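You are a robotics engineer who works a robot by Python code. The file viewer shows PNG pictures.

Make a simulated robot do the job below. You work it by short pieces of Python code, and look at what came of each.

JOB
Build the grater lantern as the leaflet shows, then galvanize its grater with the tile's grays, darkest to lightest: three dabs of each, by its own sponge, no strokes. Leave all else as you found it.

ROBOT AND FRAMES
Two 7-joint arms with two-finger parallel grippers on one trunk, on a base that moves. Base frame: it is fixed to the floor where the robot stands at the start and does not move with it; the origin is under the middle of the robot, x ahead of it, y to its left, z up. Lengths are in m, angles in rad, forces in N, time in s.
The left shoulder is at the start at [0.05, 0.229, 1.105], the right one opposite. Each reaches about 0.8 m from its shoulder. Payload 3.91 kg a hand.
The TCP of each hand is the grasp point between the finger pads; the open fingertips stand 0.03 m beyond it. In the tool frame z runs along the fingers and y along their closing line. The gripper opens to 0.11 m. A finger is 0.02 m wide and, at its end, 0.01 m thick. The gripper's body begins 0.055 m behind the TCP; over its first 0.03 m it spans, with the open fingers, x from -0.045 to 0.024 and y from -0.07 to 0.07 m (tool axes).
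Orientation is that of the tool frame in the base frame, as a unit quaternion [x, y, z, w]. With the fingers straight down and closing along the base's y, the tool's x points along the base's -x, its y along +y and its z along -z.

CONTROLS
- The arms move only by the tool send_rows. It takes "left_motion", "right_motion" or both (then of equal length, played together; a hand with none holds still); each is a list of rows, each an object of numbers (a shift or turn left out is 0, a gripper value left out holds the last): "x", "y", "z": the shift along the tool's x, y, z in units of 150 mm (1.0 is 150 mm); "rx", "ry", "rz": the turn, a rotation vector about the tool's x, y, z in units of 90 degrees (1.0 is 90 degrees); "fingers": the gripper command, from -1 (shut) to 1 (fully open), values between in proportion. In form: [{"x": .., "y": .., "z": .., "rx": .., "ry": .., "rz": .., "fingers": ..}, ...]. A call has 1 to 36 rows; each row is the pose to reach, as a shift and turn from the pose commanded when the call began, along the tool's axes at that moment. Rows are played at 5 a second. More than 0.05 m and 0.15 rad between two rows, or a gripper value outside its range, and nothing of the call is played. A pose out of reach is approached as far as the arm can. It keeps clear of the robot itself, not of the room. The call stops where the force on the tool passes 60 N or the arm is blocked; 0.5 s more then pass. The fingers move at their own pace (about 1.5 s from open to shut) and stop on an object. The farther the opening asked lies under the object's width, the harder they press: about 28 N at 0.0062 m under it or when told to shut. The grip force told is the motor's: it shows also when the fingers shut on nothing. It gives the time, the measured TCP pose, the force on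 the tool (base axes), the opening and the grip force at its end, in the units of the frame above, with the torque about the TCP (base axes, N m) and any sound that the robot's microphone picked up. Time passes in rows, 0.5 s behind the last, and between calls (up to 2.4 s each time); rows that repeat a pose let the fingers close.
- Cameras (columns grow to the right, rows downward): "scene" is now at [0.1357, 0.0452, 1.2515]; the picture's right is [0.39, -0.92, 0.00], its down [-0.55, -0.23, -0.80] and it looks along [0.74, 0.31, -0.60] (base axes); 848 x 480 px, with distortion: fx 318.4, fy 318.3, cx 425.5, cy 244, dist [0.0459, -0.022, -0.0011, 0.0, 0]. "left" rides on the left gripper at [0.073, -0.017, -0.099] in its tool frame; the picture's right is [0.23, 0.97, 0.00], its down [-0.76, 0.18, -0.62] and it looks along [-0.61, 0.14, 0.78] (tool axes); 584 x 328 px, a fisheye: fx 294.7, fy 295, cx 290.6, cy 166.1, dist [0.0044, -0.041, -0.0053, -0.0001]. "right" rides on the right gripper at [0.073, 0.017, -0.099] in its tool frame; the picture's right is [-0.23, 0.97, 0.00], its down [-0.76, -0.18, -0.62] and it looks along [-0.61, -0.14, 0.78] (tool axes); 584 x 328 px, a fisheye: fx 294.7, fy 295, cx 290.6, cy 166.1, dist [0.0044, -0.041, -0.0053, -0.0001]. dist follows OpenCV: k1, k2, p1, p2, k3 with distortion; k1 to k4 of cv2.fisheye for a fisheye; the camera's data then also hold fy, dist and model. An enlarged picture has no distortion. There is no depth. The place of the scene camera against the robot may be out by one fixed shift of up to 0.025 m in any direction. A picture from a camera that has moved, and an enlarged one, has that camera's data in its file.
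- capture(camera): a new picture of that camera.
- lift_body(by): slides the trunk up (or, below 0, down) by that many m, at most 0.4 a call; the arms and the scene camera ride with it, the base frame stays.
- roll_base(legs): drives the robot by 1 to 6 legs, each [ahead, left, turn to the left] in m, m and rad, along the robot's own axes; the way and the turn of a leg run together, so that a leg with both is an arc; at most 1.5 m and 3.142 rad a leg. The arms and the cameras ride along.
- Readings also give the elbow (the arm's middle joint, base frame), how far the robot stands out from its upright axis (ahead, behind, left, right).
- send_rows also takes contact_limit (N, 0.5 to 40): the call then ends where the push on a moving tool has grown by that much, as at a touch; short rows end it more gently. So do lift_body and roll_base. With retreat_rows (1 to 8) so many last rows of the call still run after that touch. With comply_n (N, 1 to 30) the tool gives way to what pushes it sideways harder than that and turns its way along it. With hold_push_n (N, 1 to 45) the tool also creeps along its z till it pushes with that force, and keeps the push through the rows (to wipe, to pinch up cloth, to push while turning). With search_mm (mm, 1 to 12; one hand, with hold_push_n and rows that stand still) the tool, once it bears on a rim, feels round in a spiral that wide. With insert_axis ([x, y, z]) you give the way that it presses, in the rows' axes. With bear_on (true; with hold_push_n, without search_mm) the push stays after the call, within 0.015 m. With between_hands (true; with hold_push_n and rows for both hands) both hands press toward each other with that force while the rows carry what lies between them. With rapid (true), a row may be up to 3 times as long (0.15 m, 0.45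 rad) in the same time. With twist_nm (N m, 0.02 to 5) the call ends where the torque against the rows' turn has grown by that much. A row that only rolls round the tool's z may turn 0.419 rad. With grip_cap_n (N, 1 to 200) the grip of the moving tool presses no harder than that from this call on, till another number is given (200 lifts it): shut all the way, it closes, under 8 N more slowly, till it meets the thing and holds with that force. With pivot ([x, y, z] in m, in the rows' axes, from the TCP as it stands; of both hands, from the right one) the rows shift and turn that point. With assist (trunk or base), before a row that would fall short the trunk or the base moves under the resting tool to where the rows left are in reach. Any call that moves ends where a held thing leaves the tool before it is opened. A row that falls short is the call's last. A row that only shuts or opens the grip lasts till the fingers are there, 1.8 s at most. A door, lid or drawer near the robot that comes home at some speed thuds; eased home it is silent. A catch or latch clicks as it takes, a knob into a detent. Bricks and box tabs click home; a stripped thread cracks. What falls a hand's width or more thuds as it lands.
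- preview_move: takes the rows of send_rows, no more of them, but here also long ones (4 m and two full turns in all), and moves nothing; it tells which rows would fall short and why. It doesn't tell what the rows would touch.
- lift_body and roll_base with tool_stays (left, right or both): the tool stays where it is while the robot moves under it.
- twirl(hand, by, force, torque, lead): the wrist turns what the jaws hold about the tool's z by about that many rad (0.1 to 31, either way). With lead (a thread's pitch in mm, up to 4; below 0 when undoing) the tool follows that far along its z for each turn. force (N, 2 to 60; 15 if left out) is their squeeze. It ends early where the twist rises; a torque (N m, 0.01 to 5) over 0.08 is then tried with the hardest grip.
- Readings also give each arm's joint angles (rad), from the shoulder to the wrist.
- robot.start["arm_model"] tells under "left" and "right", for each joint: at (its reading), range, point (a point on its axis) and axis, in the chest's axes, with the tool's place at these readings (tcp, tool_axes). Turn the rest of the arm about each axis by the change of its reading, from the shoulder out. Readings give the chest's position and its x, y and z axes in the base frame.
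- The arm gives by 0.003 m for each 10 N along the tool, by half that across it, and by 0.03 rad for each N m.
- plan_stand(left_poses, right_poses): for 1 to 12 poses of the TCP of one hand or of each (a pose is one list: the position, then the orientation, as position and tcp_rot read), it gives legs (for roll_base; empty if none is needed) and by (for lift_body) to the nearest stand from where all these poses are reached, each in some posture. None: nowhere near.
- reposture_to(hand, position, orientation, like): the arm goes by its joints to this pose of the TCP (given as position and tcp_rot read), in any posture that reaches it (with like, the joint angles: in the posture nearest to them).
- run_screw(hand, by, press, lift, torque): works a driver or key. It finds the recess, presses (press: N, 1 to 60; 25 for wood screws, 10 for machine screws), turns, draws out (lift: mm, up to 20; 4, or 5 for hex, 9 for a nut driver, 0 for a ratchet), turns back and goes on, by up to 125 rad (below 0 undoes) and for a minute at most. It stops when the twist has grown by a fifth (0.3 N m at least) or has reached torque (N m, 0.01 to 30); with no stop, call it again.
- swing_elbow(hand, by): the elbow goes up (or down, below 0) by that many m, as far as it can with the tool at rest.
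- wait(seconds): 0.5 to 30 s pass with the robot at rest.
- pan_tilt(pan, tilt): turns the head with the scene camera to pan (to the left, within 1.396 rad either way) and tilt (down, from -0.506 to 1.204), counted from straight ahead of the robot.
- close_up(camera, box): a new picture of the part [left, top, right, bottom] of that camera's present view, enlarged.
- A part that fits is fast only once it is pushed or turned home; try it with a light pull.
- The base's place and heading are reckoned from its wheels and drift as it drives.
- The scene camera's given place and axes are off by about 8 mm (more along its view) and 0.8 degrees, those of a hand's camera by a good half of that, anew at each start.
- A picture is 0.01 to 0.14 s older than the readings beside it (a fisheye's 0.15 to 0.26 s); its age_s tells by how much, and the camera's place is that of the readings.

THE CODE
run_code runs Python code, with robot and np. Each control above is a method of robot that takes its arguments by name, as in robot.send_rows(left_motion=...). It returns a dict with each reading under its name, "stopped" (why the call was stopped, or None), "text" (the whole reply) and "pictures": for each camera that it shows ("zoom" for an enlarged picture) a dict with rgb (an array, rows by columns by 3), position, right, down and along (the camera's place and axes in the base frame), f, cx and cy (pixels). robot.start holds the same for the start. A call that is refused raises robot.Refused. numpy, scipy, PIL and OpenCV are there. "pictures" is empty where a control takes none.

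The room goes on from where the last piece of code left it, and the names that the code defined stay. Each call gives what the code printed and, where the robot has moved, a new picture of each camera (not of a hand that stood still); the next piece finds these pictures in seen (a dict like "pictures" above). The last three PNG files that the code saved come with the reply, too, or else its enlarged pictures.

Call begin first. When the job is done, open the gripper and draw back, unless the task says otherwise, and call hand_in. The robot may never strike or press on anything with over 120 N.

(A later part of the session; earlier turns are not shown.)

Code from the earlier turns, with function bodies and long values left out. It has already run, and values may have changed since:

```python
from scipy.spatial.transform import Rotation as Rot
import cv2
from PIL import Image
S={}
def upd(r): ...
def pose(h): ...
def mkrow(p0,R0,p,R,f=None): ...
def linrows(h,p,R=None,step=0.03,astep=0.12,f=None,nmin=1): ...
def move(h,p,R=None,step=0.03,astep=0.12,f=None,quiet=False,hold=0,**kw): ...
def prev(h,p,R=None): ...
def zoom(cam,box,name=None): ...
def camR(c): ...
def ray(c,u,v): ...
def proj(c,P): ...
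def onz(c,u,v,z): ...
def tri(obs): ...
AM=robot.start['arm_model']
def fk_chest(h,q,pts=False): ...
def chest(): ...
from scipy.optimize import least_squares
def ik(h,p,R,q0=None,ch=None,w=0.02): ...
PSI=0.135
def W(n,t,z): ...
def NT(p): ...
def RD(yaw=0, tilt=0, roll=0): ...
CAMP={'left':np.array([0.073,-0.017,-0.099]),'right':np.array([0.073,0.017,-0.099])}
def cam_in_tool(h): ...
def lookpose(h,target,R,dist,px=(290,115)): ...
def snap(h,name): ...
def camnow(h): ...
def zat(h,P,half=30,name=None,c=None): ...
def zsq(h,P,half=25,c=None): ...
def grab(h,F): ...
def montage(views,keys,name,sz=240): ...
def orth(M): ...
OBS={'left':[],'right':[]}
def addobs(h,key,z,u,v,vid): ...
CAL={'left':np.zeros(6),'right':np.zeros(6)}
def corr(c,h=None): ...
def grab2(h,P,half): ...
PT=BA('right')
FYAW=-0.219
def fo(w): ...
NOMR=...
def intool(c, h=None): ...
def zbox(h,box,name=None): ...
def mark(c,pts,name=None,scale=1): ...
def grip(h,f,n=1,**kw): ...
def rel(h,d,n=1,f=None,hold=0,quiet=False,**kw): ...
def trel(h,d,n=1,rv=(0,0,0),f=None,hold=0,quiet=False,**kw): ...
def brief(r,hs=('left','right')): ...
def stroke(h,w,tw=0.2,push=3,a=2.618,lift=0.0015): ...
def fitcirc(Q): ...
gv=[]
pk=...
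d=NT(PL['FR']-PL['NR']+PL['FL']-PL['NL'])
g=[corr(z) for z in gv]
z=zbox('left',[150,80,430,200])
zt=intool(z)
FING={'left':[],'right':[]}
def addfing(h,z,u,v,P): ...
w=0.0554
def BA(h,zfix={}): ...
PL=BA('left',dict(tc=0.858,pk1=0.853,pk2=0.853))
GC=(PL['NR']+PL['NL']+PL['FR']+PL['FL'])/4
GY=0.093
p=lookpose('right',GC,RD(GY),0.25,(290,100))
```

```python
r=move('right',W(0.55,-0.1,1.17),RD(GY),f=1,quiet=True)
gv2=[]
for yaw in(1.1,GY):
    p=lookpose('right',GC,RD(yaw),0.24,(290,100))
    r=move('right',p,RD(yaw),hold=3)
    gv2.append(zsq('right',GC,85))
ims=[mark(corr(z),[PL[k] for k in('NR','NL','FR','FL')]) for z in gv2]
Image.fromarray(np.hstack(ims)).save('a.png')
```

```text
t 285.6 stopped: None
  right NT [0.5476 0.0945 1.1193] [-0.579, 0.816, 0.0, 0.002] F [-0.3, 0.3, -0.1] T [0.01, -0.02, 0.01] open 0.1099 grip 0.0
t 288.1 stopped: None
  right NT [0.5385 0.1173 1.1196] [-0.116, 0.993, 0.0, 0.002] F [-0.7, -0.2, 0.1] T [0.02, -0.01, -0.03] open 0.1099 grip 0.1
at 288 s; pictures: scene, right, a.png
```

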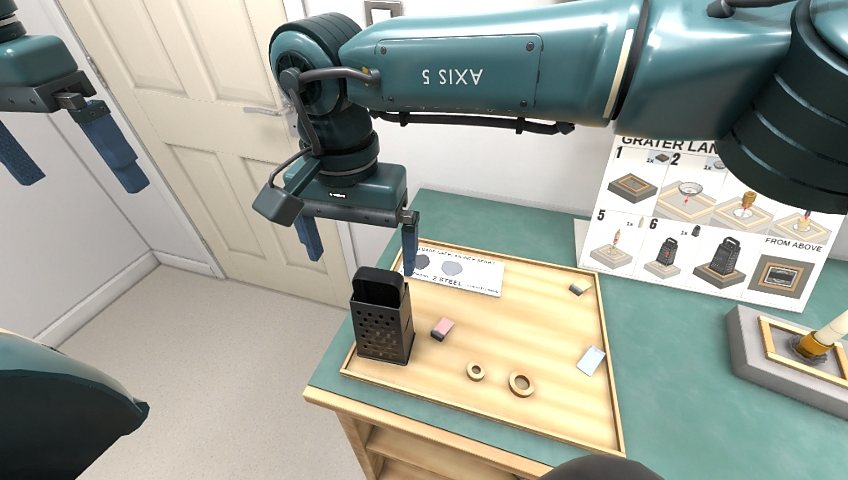

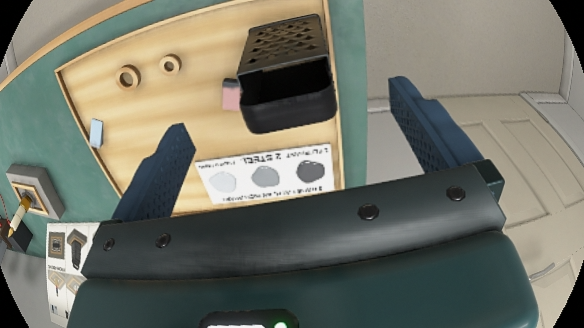

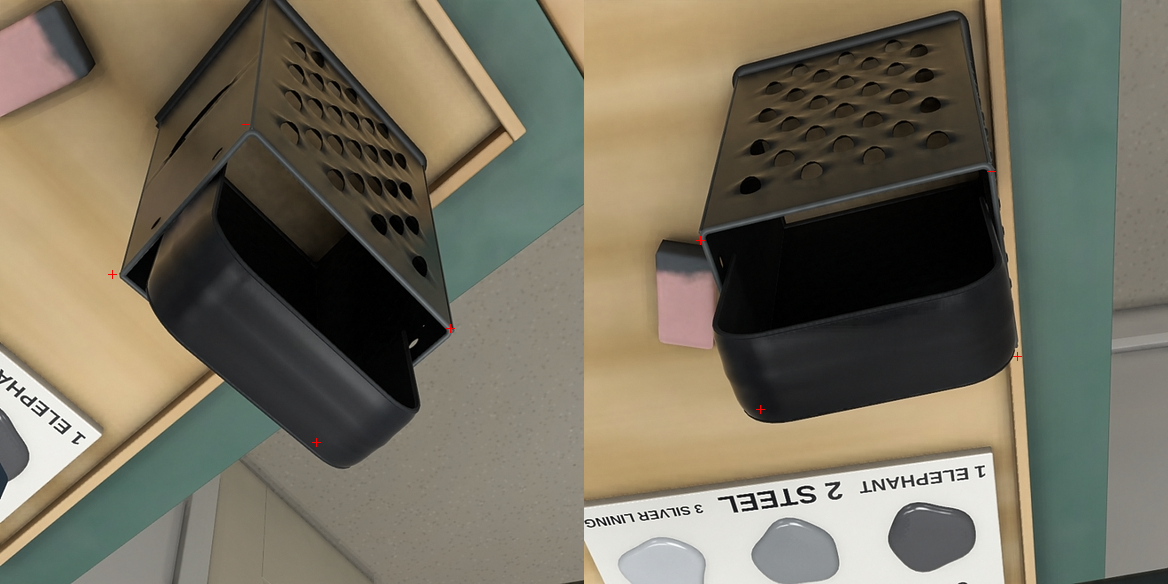

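```python
g=[corr(z) for z in gv2]
NR,e=tri([(g[0],250,128),(g[1],116,233)]);print(NT(NR),e)
NL,e=tri([(g[0],452,329),(g[1],409,162)]);print(NT(NL),e)
zt_=(NR[2]+NL[2])/2
FR=onz(g[0],119,275,zt_);NR0=onz(g[0],250,128,zt_);print(NT(FR),NT(NR0),np.linalg.norm(FR-NR0))
d=NT(onz(g[1],409,162,zt_)-onz(g[1],116,233,zt_));print(np.arctan2(-d[0],d[1]),np.linalg.norm(d))
GC=(NR+NL)/2+(FR-NR0)/2; print(NT(GC))
Rg=Rot.from_euler('z',PSI+GY)
for zz in(1.025,1.03,1.035,1.04):
    print(zz,Rg.inv().apply(onz(g[1],282,306,zz)-GC),Rg.inv().apply(onz(g[1],301,404,zz)-GC))
print('bottom',[Rg.inv().apply(onz(g[1],u,v,0.852)-GC) for u,v in[(149,72),(383,10)]],[Rg.inv().apply(onz(g[0],u,v,0.852)-GC) for u,v in[(155,120),(427,163)]])
```

```text
[0.5438 0.0765 1.0023] [0.0008, 0.0008]
[0.5374 0.1505 0.9998] [0.0008, 0.0008]
[0.595  0.0815 1.001 ] [0.5449 0.0771 1.001 ] 0.0503542812626974
0.09821018107546468 0.07438749782533956
[0.5657 0.1157 1.001 ]
1.025 [-0.0081  0.0013  0.024 ] [ 0.0194 -0.0002  0.024 ]
1.03 [-0.0105  0.0019  0.029 ] [0.0163 0.0004 0.029 ]
1.035 [-0.0128  0.0024  0.034 ] [0.0133 0.001  0.034 ]
1.04 [-0.0151  0.0029  0.039 ] [0.0103 0.0016 0.039 ]
bottom [array([-0.032 , -0.0447, -0.149 ]), array([-0.0323,  0.045 , -0.149 ])] [array([ 0.0328, -0.0438, -0.149 ]), array([-0.0307,  0.0447, -0.149 ])]
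at 288 s; pictures: none, as the robot has not moved
```

```python
GY=0.096
r=move('right',[GC[0],GC[1],1.09],RD(GY),f=fo(0.092),hold=1,quiet=True)
r=move('right',[GC[0],GC[1],1.036],RD(GY),step=0.008,hold=3,contact_limit=4)
z=zbox('right',[170,0,410,240]); zt=intool(z); p,R=pose('right'); d=p[2]-1.001
mark(zt,[[sx*0.0252-0.0004,sy*0.0372-0.0002,d] for sx in(-1,1) for sy in(-1,1)]+[[0.032,sy*0.0448,p[2]-0.852] for sy in(-1,1)],'a.png',1.5);
z=zbox('scene',[320,220,460,380],'b.png')
```

```text
t 291.8 stopped: None
  right NT [0.5667 0.1161 1.0365] [-0.115, 0.993, 0.005, 0.001] F [0.0, -0.1, -0.1] T [-0.02, 0.01, -0.04] open 0.0918 grip 0.0
at 292 s; pictures: scene, right, a.png, b.png
```

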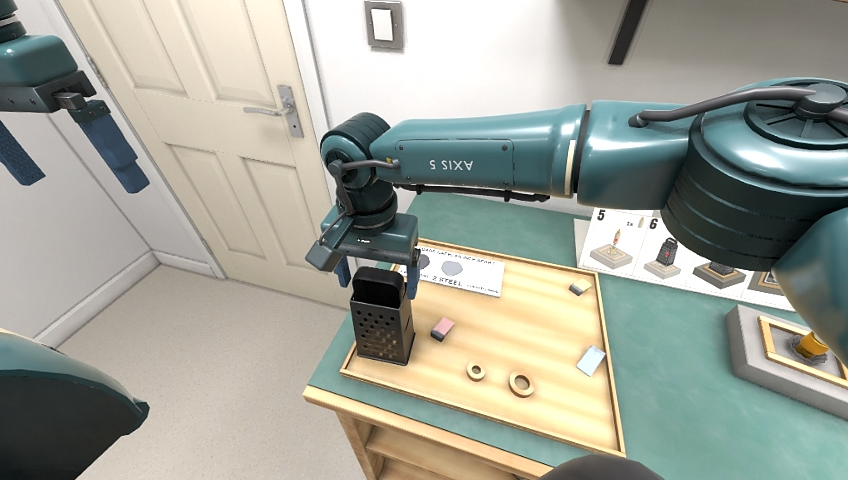

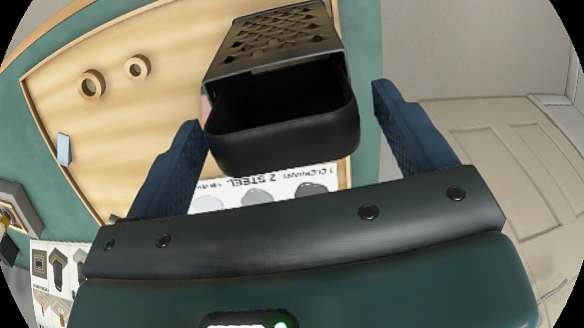

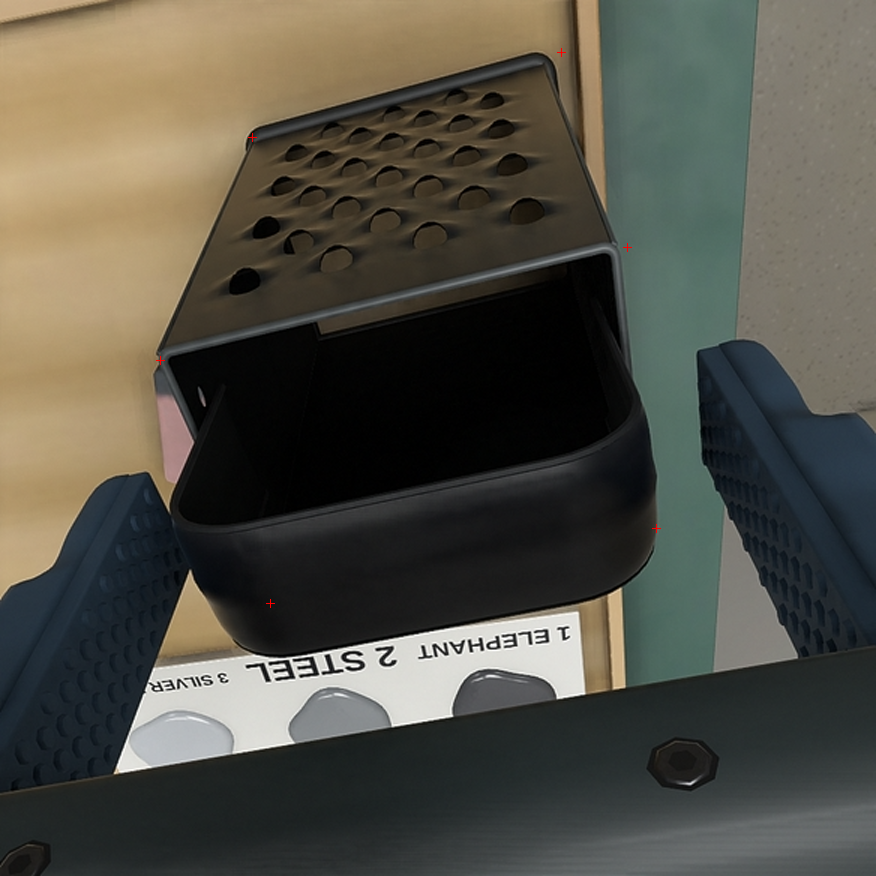

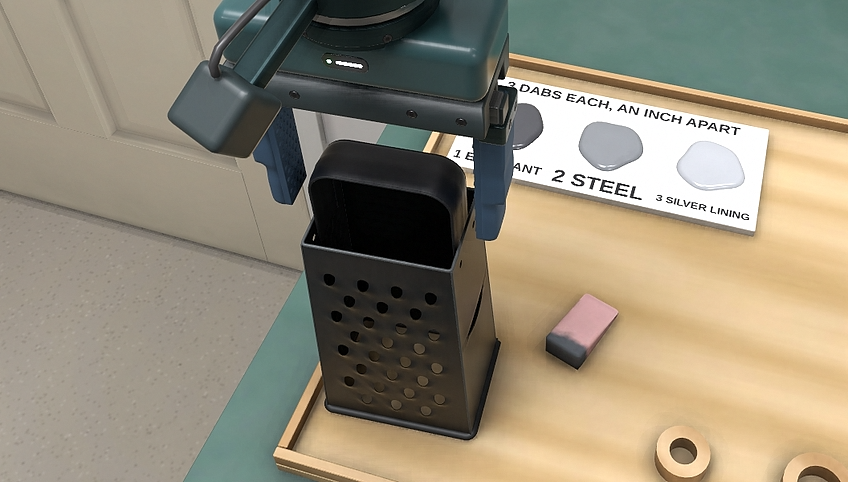

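```python
p,R=pose('right')
r=move('right',p+R.apply([0.0007,-0.0011,0.001]),RD(GY),hold=2)
r=grip('right',-1,3,grip_cap_n=30)
pg,Rg_=pose('right')
r=trel('right',[0,0,-0.03],6,hold=3); print(r.get('right_mean force'))
z=zbox('right',[170,0,410,240]); zt=intool(z); d=pg[2]-1.001
mark(zt,[[sx*0.0252-0.0004,sy*0.0372-0.0002,d] for sx in(-1,1) for sy in(-1,1)]+[[0.032,sy*0.0448,pg[2]-0.852] for sy in(-1,1)],'a.png',1.5);
```

```text
t 292.5 stopped: None
  right NT [0.5667 0.1153 1.0367] [-0.115, 0.993, 0.0, -0.001] F [-0.1, -0.1, 0.7] T [-0.03, -0.01, 0.02] open 0.0918 grip 0.1
t 293.7 stopped: None
  right NT [0.5666 0.1155 1.0367] [-0.115, 0.993, 0.0, -0.001] F [-0.8, 0.0, 0.1] T [0.0, 0.02, -0.03] open 0.0735 grip 27.6
t 295.6 stopped: None
  right NT [0.566  0.116  1.0665] [-0.115, 0.993, 0.0, -0.001] F [-0.1, 0.4, -1.1] T [-0.02, 0.01, 0.01] open 0.0735 grip 27.9
[-0.29, -0.1, -0.81]
at 296 s; pictures: scene, right, a.png
```

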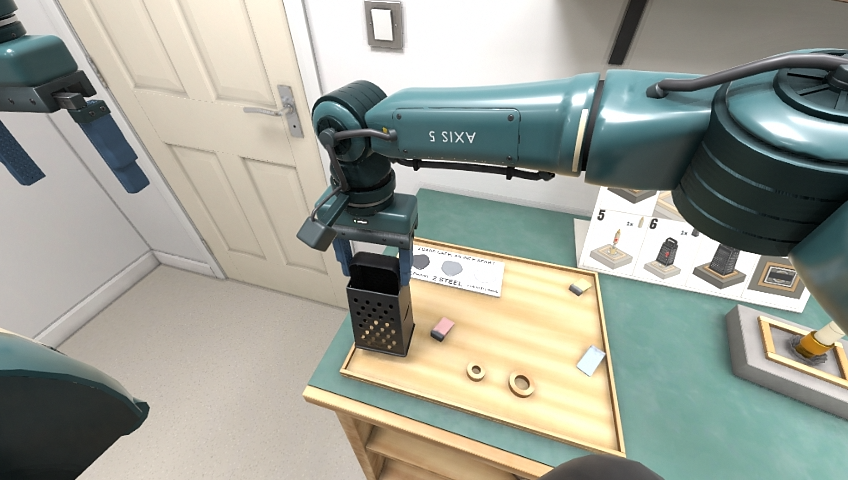

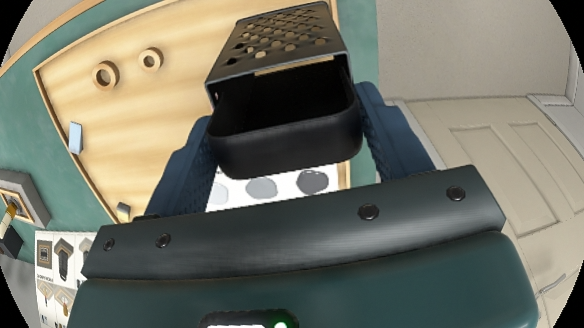

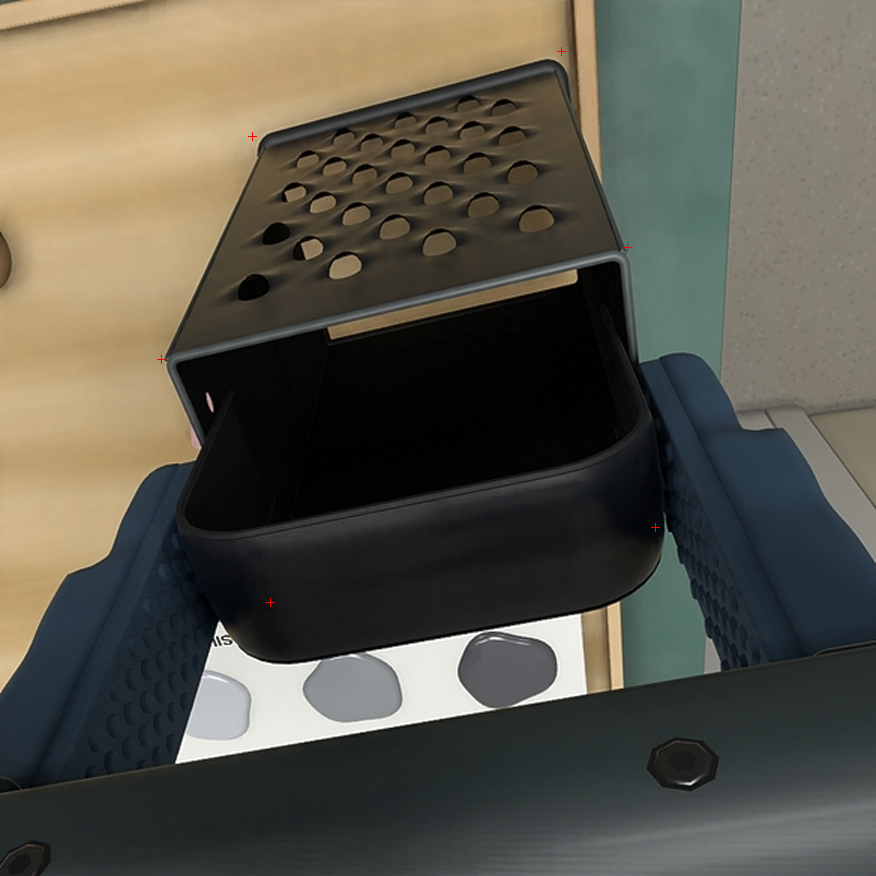

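```python
ZB=pg[2]-0.849
def best_ik(h,p,R,ch,seeds):
    out=[]
    for q0 in seeds:
        q,e1,e2,el=ik(h,p,R,q0,ch)
        rg=np.array(AM[h]['range']); mar=np.minimum(q-rg[:,0],rg[:,1]-q).min()
        out.append((e1+e2*0.2>0.002,-mar,q,e1,el))
    out.sort(key=lambda o:(o[0],o[1])); return out[0]
seedsL=[[1.7,0.5,-1.7,1.4,-1.4,1.5,0],[0.75,1.78,-0.3,1.9,-1.2,1.9,-2.6],[-0.5,2.2,0.7,2.2,-1.1,1.3,-1.6],[1.7,0.5,-1.7,1.4,-1.4,1.5,-2]]
tests={'dab':(W(0.68,-0.58,0.94),RD(FYAW,0.66)),'dabhi':(W(0.68,-0.58,1.0),RD(FYAW,0.66)),
'dip1':(W(0.745,0.11,0.89),RD(np.pi,-0.87)),'dip3':(W(0.745,-0.02,0.89),RD(np.pi,-0.87)),
'yel':(W(0.80,-0.215,0.882),RD(-0.9+np.pi)),'yel2':(W(0.80,-0.215,0.882),RD(-0.9)),'pink':(W(0.63,0.03,0.882),RD(-0.3+np.pi)),'re':(W(0.70,-0.1,0.88),RD(0,0.7)),'blue':(W(0.64,-0.215,0.88),RD(-0.45,0.7))}
for nr,tr,zc in[(0.19,-0.33,1.24),(0.19,-0.36,1.15),(0.21,-0.40,1.18)]:
    ch=(W(nr,tr,zc),Rot.from_euler('z',PSI).as_matrix()); print(nr,tr,zc)
    for k,(p,R) in tests.items():
        o=best_ik('left',p,R,ch,seedsL); print('  ',k,o[0],round(-o[1],2),o[2].round(2),round(o[3],3),NT(o[4]).round(2))
    for zz in(1.07,1.24):
        o=best_ik('right',W(0.746,-0.565,zz),RD(FYAW),ch,[S['right_joint angles']]); print('   hold',o[0],round(-o[1],2),o[2].round(2),NT(o[4]).round(2))
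```

```text
0.19 -0.33 1.24
   dab True 0.0 [ 1.13 -0.4  -1.57  0.97 -2.64  1.2  -1.84] 0.014 [ 0.49 -0.24  1.12]
   dabhi True 0.0 [ 1.3  -0.4  -1.57  1.04 -2.48  1.28 -1.83] 0.011 [ 0.51 -0.24  1.17]
   dip1 False 0.45 [ 0.24  0.92 -0.37  1.49 -2.41  0.61  0.28] 0.0 [0.3  0.14 1.06]
   dip3 False 0.82 [ 0.87  1.01 -1.39  1.7   0.24 -0.71 -1.85] 0.0 [0.38 0.15 1.13]
   yel False 0.5 [ 1.29  0.09 -1.61  0.58 -1.67  1.3  -0.39] 0.0 [ 0.54 -0.09  1.15]
   yel2 False 0.25 [ 1.32  0.09 -1.71  0.59 -1.58  1.27  2.75] 0.0 [ 0.54 -0.09  1.16]
   pink False 0.76 [ 1.11  1.1  -1.49  1.64 -1.81  1.25  0.27] 0.0 [0.38 0.17 1.17]
   re False 0.09 [ 0.99  0.91 -1.55  1.85 -2.77  0.98 -1.8 ] 0.0 [0.41 0.13 1.13]
   blue False 0.07 [ 0.88  0.8  -1.5   1.99 -2.79  0.93 -2.1 ] 0.0 [0.42 0.11 1.09]
   hold False 0.49 [ 1.72  0.65 -1.75  1.32 -1.43  1.51 -2.27] [ 0.5  -0.73  1.27]
   hold False 0.26 [ 2.08  0.54 -1.86  1.1  -1.18  1.75 -2.38] [ 0.48 -0.7   1.37]
0.19 -0.36 1.15
   dab False 0.03 [ 1.54 -0.37 -1.75  1.12 -2.19  1.26 -1.71] 0.0 [ 0.52 -0.26  1.14]
   dabhi False 0.04 [ 1.7  -0.36 -1.72  1.14 -2.04  1.29 -1.74] 0.0 [ 0.52 -0.26  1.18]
   dip1 False 0.69 [ 0.69  1.3  -0.94  1.6  -2.17  0.53  0.5 ] 0.0 [0.31 0.16 1.08]
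   dip3 False 0.27 [ 0.63  1.09 -0.84  1.84 -2.59  0.86  0.85] 0.0 [0.34 0.14 1.03]
   yel False 0.6 [ 1.48  0.27 -1.68  0.86 -1.55  1.41 -0.31] 0.0 [ 0.54 -0.07  1.12]
   yel2 False 0.17 [ 1.49  0.27 -1.7   0.86 -1.53  1.4   2.83] 0.0 [ 0.54 -0.07  1.12]
   pink False 0.6 [ 1.34  1.23 -1.53  1.72 -1.68  1.41  0.2 ] 0.0 [0.36 0.15 1.12]
   re False 0.33 [ 1.18  1.07 -1.53  2.01 -2.53  1.04 -1.93] 0.0 [0.4  0.13 1.09]
   blue False 0.32 [ 1.14  0.97 -1.54  2.18 -2.54  0.99 -2.15] 0.0 [0.42 0.11 1.07]
   hold False 0.39 [ 1.92  0.55 -1.81  1.25 -1.28  1.62 -2.25] [ 0.5  -0.74  1.24]
   hold False 0.1 [ 2.2   0.33 -1.9   0.79 -1.07  1.91 -2.47] [ 0.49 -0.67  1.32]
0.21 -0.4 1.18
   dab False 0.17 [ 1.52 -0.24 -1.81  1.36 -2.26  1.27 -1.57] 0.0 [ 0.56 -0.26  1.16]
   dabhi False 0.17 [ 1.68 -0.23 -1.77  1.4  -2.1   1.3  -1.59] 0.0 [ 0.56 -0.26  1.21]
   dip1 False 0.84 [ 0.53  1.33 -0.86  1.51 -2.02  0.4   0.32] 0.0 [0.32 0.13 1.11]
   dip3 False 0.29 [ 0.23  1.   -0.39  1.81 -2.57  0.82  0.58] 0.0 [0.32 0.09 1.01]
   yel False 0.65 [ 1.42  0.42 -1.68  1.02 -1.6   1.36 -0.29] 0.0 [ 0.55 -0.06  1.14]
   yel2 False 0.15 [ 1.41  0.42 -1.65  1.02 -1.62  1.37  2.85] 0.0 [ 0.55 -0.06  1.13]
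   pink False 0.67 [ 1.16  1.31 -1.41  1.69 -1.71  1.34  0.09] 0.0 [0.35 0.12 1.14]
   re False 0.26 [ 0.94  1.17 -1.36  2.01 -2.6   0.94 -2.  ] 0.0 [0.37 0.11 1.1 ]
   blue False 0.25 [ 0.89  1.1  -1.39  2.21 -2.61  0.9  -2.24] 0.0 [0.39 0.1  1.08]
   hold False 0.45 [ 1.87  0.53 -1.79  1.38 -1.3   1.56 -2.11] [ 0.53 -0.77  1.26]
   hold False 0.19 [ 2.19  0.37 -1.87  1.03 -1.04  1.82 -2.28] [ 0.5  -0.72  1.35]
at 296 s; pictures: none, as the robot has not moved
```

```python
r=move('right',W(0.566,0.10,1.12),RD(GY),step=0.02,quiet=True)
prev('right',W(0.62,-0.2,1.24),RD(FYAW))
r=move('right',W(0.62,-0.2,1.24),RD(FYAW),step=0.02); print(S['right_joint angles'])
r=upd(robot.pan_tilt(pan=-0.1,tilt=0.7))
r=upd(robot.roll_base(legs=[[0.008,-0.36,-0.004]])); brief(r); print(NT(chest()[0]),S['robot x, y, heading'])
```

```text
every row is in reach
t 300.5 stopped: None
  right NT [ 0.6201 -0.1995  1.2422] [0.041, 0.999, 0.0, 0.002] F [0.3, 0.3, -0.8] T [0.02, 0.0, 0.03] open 0.0735 grip 27.7
[2.108, 0.552, -1.689, 1.632, -1.108, 1.71, -1.838]
t 305.5 stopped: None
  left NT [0.4799 0.0236 1.221 ] [-0.164, 0.987, 0.0, -0.002] F [-0.1, 0.3, 0.7] T [-0.03, 0.0, -0.03] open 0.1102 grip 0.1
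  right NT [ 0.6283 -0.5612  1.2419] [0.043, 0.999, -0.001, 0.002] F [-0.4, 0.3, -0.9] T [-0.04, -0.01, 0.04] open 0.0735 grip 28.1
[ 0.1869 -0.4402  1.2424] [0.2467, -0.4134, 0.139]
at 306 s; pictures: scene, right, left
```

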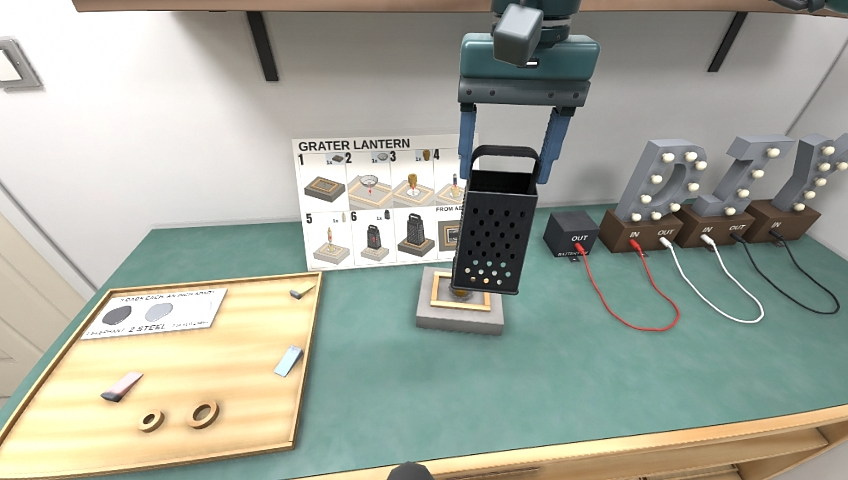

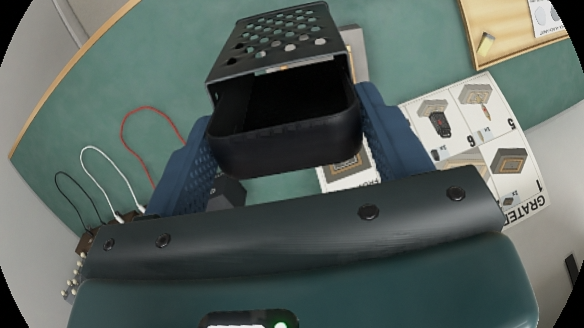

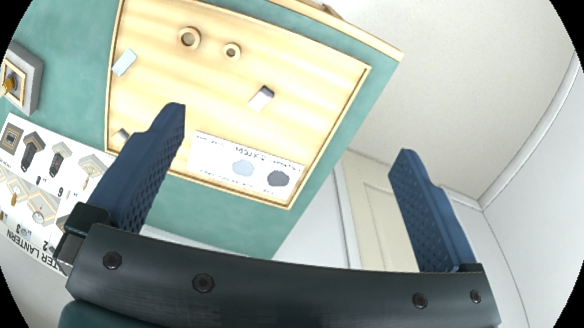

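```python
fv=[]
for t_ in(-0.67,-0.46):
    r=move('right',W(0.74,t_,1.24),RD(FYAW),step=0.02,hold=3)
    fv.append(zsq('right',W(0.746,-0.565,0.89),45))
ims=[mark(corr(z),[PT[k] for k in('A','B','C','D','oB','oC','oD')]+[W(0.7462,-0.565,1.0174)]) for z in fv]
Image.fromarray(np.hstack(ims)).save('a.png')
```

```text
t 307.8 stopped: None
  right NT [ 0.7392 -0.6704  1.2401] [0.042, 0.999, 0.0, 0.0] F [-0.5, -0.3, -0.8] T [0.0, -0.03, 0.0] open 0.0735 grip 28.0
t 310.8 stopped: None
  right NT [ 0.7417 -0.4605  1.2399] [0.043, 0.999, 0.0, 0.0] F [0.4, -0.2, -0.5] T [-0.01, 0.02, -0.04] open 0.0735 grip 28.0
Traceback (most recent call last):
  File "code75", line 5, in <module>
    ims=[mark(corr(z),[PT[k] for k in('A','B','C','D','oB','oC','oD')]+[W(0.7462,-0.565,1.0174)]) for z in fv]
              ~~~~^^^
  File "code15", line 3, in corr
    h=h or c.get('h'); m=c.get('main',c); Rm=orth(camR(m)); cal=CAL[h]
           ^^^^^
AttributeError: 'NoneType' object has no attribute 'get'
at 311 s; pictures: scene, right, 410_zoom.png
```

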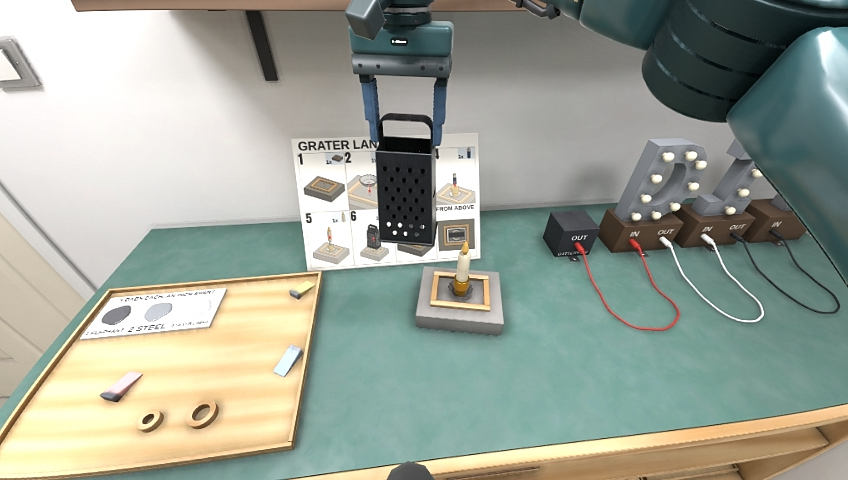

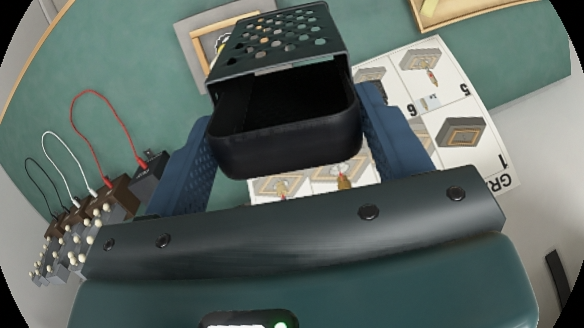

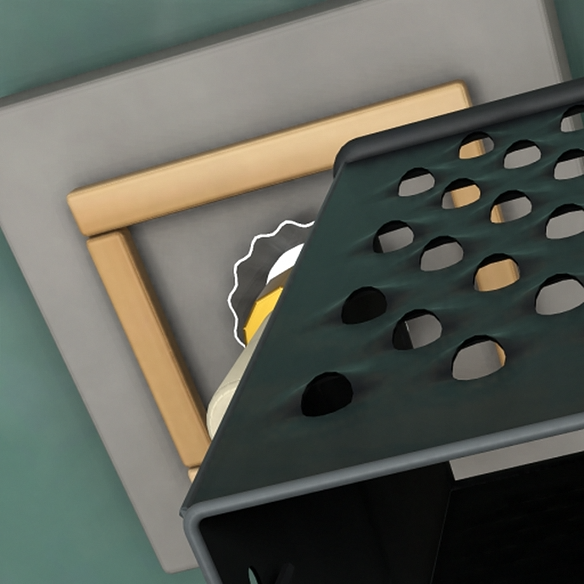

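```python
zc=corr(fv[1]); print(NT(onz(zc,123,229,0.8915)),NT(PT['A']),NT(onz(zc,466,83,0.8915)),NT(PT['oB']))
r=move('right',W(0.70,-0.38,1.22),RD(FYAW),step=0.02,hold=3)
z=zsq('right',W(0.746,-0.565,0.92),50); zc=corr(z)
mark(zc,[PT[k] for k in('A','B','C','D','oB','oC','oD')]+[W(0.7462,-0.565,1.0174)],'a.png',1.5);
```

```text
[ 0.7057 -0.5985  0.8915] [ 0.7031 -0.6014  0.8903] [ 0.7171 -0.4936  0.8915] [ 0.7144 -0.4985  0.8893]
t 312.4 stopped: None
  right NT [ 0.6987 -0.3794  1.2189] [0.042, 0.999, -0.001, 0.0] F [0.5, 0.1, -0.9] T [-0.02, -0.02, 0.02] open 0.0735 grip 28.2
at 312 s; pictures: scene, right, a.png
```

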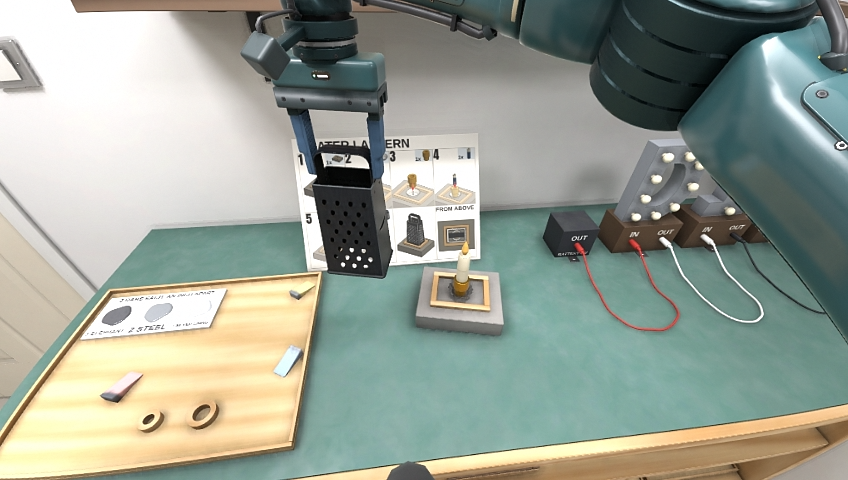

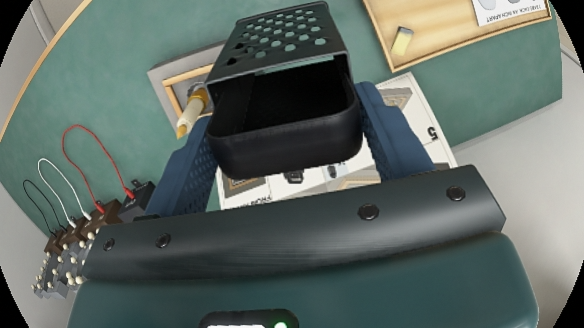

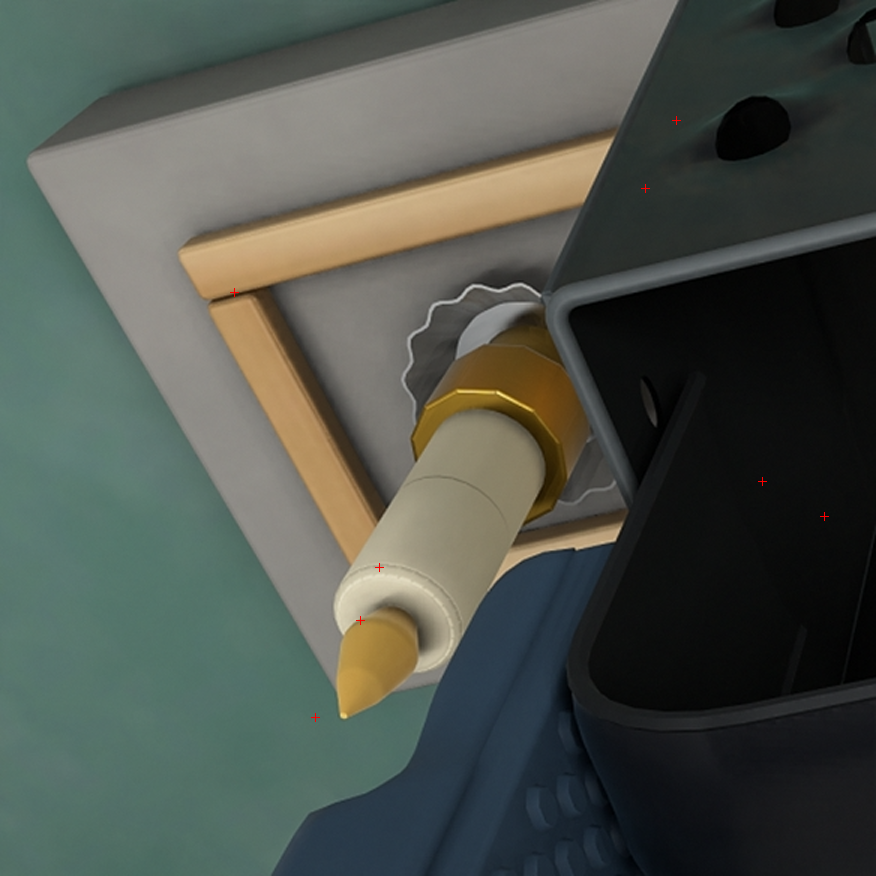

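```python
print(NT(onz(zc,343/1.5,716/1.5,1.0174)),NT(onz(zc,251/1.5,291/1.5,0.8915))-NT(PT['A']))
FC=W(0.7454+0.002,-0.564+0.004,0)
R=RD(FYAW); off=np.array([-0.0012,0.0005,0])
p=FC-R.apply(off)
r=move('right',[p[0],p[1]+0.06,1.235],R,step=0.025,quiet=True)
r=move('right',[p[0],p[1],1.235],R,step=0.02,hold=2)
r=move('right',[p[0],p[1],1.19],R,step=0.01,hold=2,contact_limit=3)
z=zbox('scene',[400,170,530,340],'b.png')
```

```text
[ 0.7483 -0.5607  1.0174] [0.0013 0.0039 0.0012]
t 315.6 stopped: None
  right NT [ 0.7475 -0.5616  1.2341] [0.038, 0.999, 0.0, 0.001] F [0.1, 0.1, -0.8] T [0.0, -0.02, -0.01] open 0.0735 grip 27.6
t 317.9 stopped: None
  right NT [ 0.7476 -0.5598  1.1924] [0.041, 0.999, 0.001, -0.002] F [0.0, -0.7, -0.5] T [0.0, -0.03, -0.02] open 0.0735 grip 28.1
at 318 s; pictures: scene, right, b.png
```

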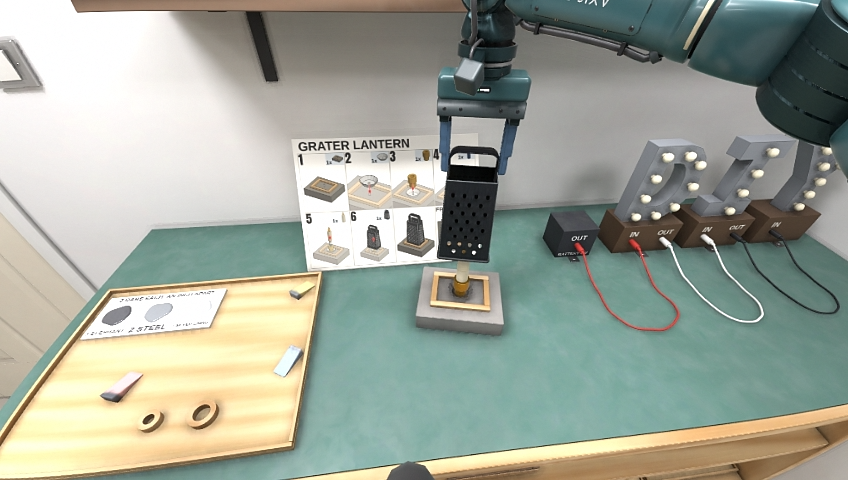

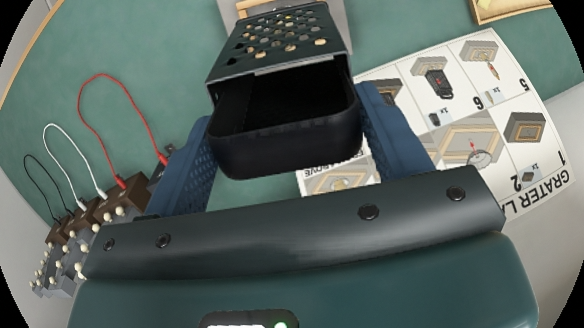

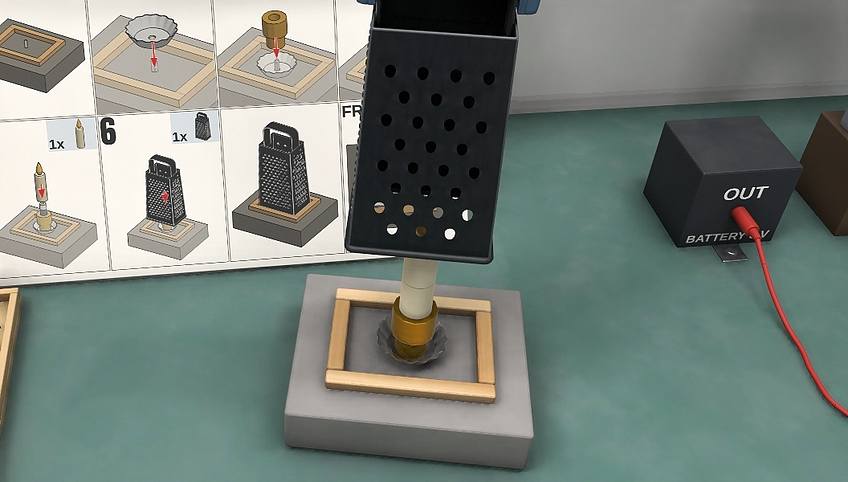

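```python
r=move('right',[p[0],p[1],1.086],R,step=0.005,hold=3,contact_limit=3)
z=zbox('right',[215,0,355,70]); zt=intool(z); Image.fromarray(cv2.resize(z['rgb'],None,fx=2,fy=2,interpolation=cv2.INTER_CUBIC)).save('a.png'); print(z['rgb'].shape)
z=zbox('scene',[415,255,505,325],'b.png')
```

```text
t 323.1 stopped: None
  right NT [ 0.7434 -0.5594  1.083 ] [0.046, 0.999, 0.001, -0.001] F [-0.4, 0.0, -2.1] T [0.0, 0.02, -0.01] open 0.0735 grip 27.8
(584, 584, 3)
at 323 s; pictures: scene, right, a.png, b.png
```

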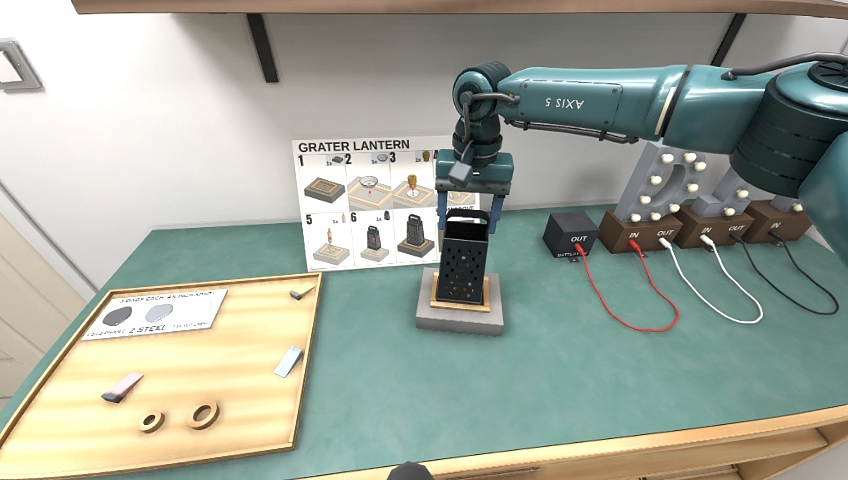

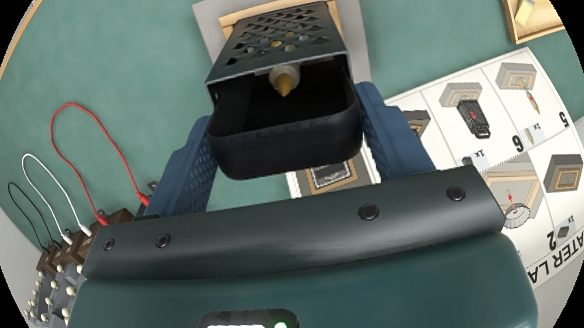

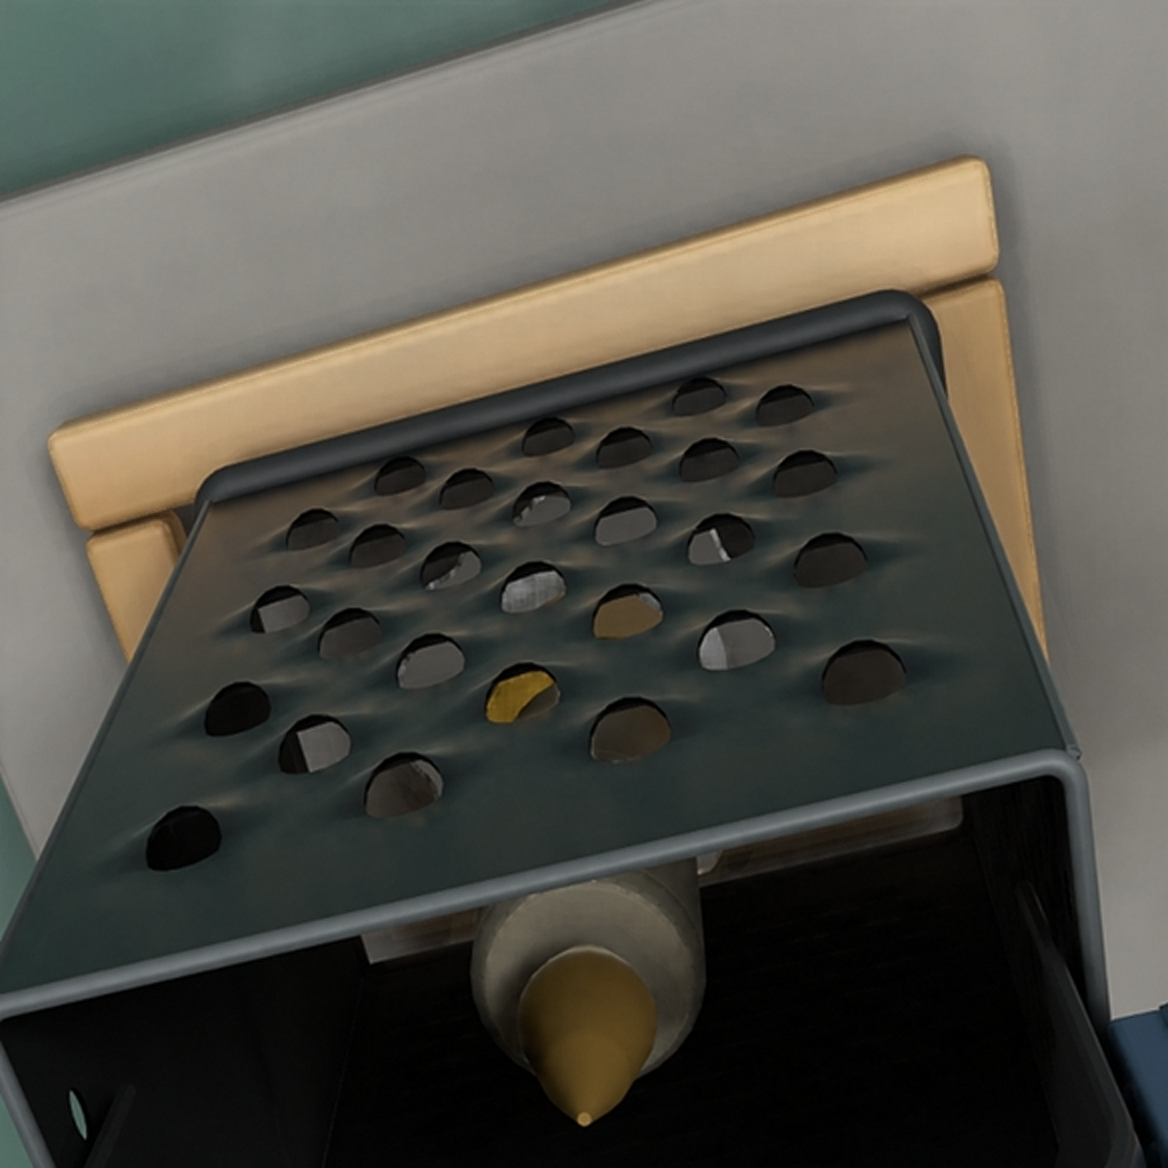

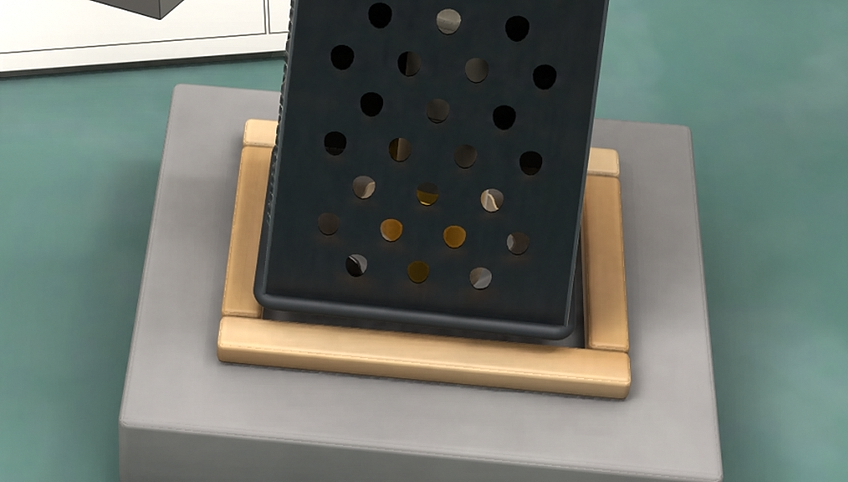

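```python
pp,RR=pose('right'); dz=pp[2]-0.8915
o=lambda u,v,d: onz(zt,u/2,v/2,d)
fr=[o(50,437,dz),o(988,160,dz),o(86,531,dz),o(999,270,dz)]; print(np.array(fr))
gr=[o(222,466,ZB-0.002),o(885,289,ZB-0.002),o(195,497,ZB-0.002),o(939,338,ZB-0.002)]; print(np.array(gr))
print('tip',o(584,1119,pp[2]-1.0174))
print('yaw fr',np.arctan2(fr[1][0]-fr[0][0],fr[1][1]-fr[0][1]),'gr',np.arctan2(gr[1][0]-gr[0][0],gr[1][1]-gr[0][1]))
```

```text
[[ 0.0386 -0.06    0.1915]
 [ 0.0399  0.0541  0.1915]
 [ 0.0279 -0.0597  0.1915]
 [ 0.0291  0.054   0.1915]]
[[ 0.0316 -0.0397  0.1857]
 [ 0.0311  0.0404  0.1857]
 [ 0.0292 -0.044   0.1857]
 [ 0.0248  0.0457  0.1857]]
tip [-0.0057 -0.0027  0.0656]
yaw fr 0.01169356656173445 gr -0.006122990340384607
at 323 s; pictures: none, as the robot has not moved
```

```python
r=trel('right',[-0.0042,-0.0037,0],2,rv=(0,0,-0.016),hold=4)
z=zbox('right',[215,0,355,70]); zt=intool(z); Image.fromarray(cv2.resize(z['rgb'],None,fx=2,fy=2,interpolation=cv2.INTER_CUBIC)[:700]).save('a.png')
z=zbox('scene',[415,255,505,325],'b.png')
```

```text
t 324.4 stopped: None
  right NT [ 0.7472 -0.5639  1.0846] [0.038, 0.999, 0.001, -0.002] F [0.9, 0.3, -1.4] T [-0.01, 0.01, -0.03] open 0.0735 grip 28.3
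at 324 s; pictures: scene, right, a.png, b.png
```

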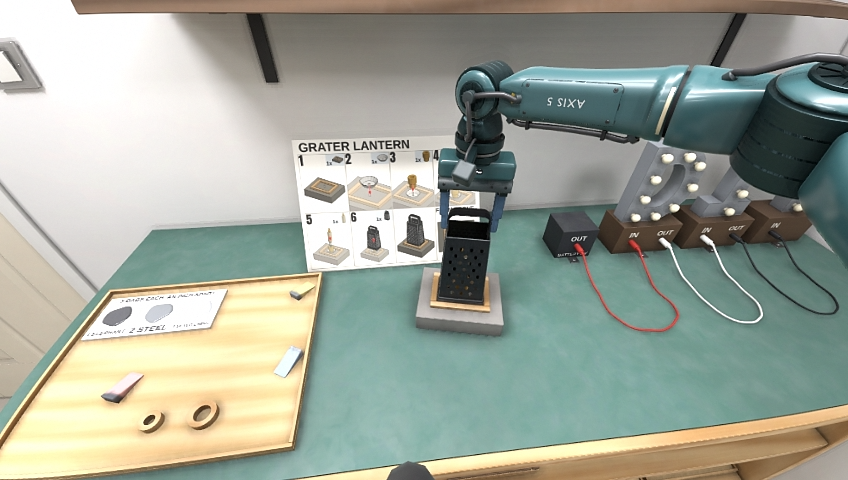

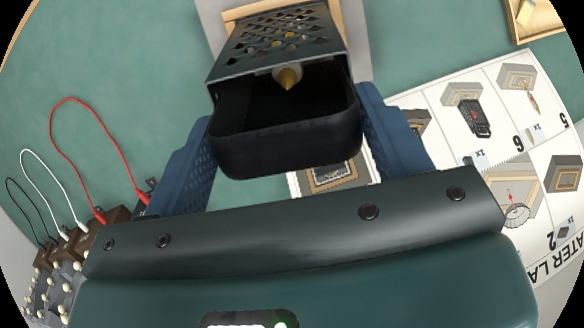

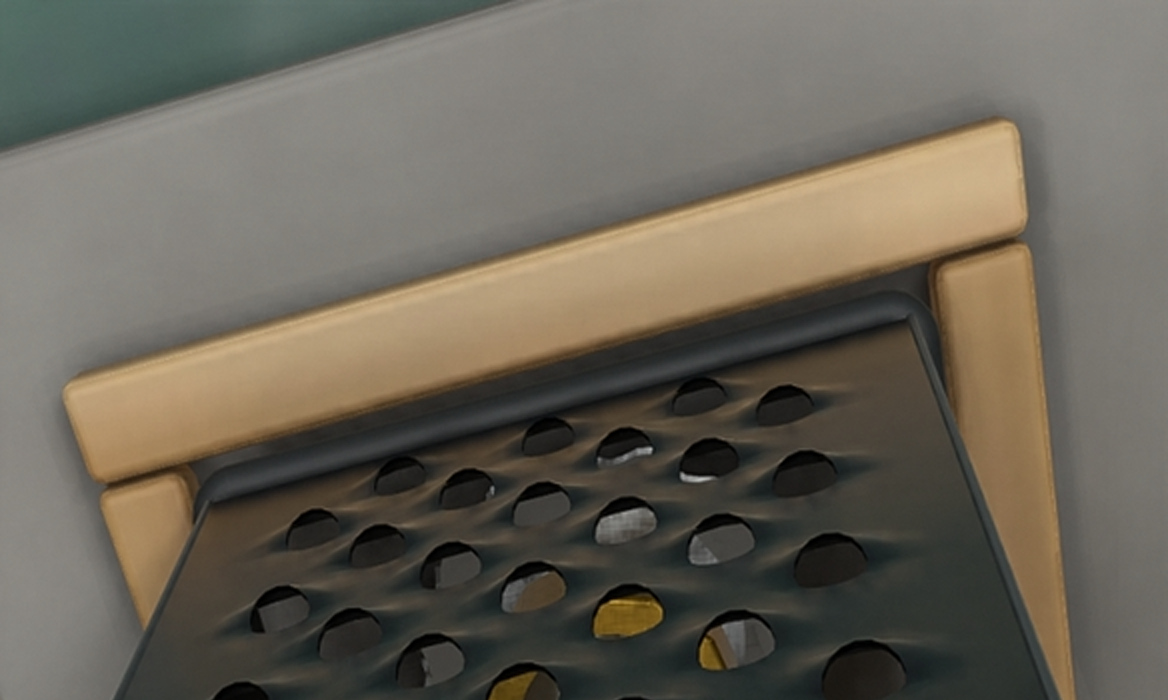

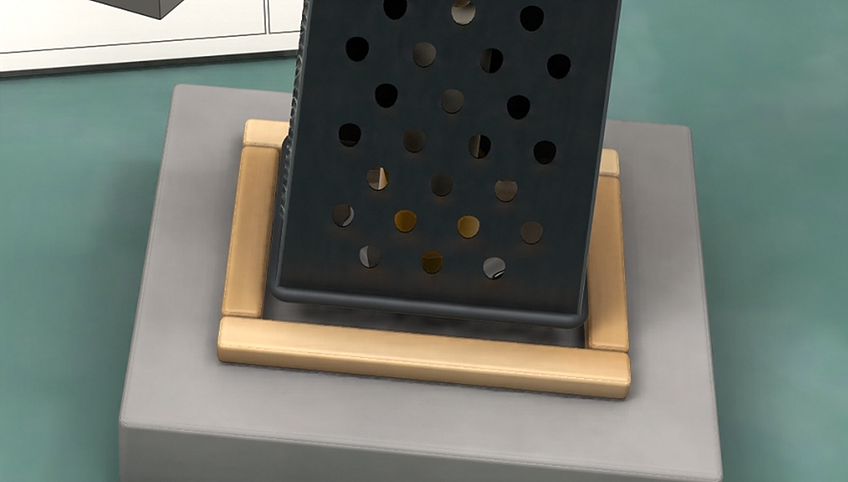

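```python
r=trel('right',[0.0003,0,0.022],18,hold=2,contact_limit=4)
z=zbox('right',[215,0,355,70]); zt=intool(z); Image.fromarray(cv2.resize(z['rgb'],None,fx=2,fy=2,interpolation=cv2.INTER_CUBIC)[:700]).save('a.png')
z=zbox('scene',[415,255,505,325],'b.png'); print(pose('right')[0][2]-ZB)
```

```text
t 327.7 stopped: stopped in row 14 (right hand): the force on the tool changed by as much as was asked; the commanded pose now lies on the row's line, as far along as the tool got
  right NT [ 0.7489 -0.563   1.07  ] [0.038, 0.999, 0.0, -0.002] F [0.8, 1.1, 0.3] T [-0.14, -0.01, 0.01] open 0.0735 grip 27.9
  > heard: snap
0.8823000000000001
at 328 s; pictures: scene, right, a.png, b.png
```

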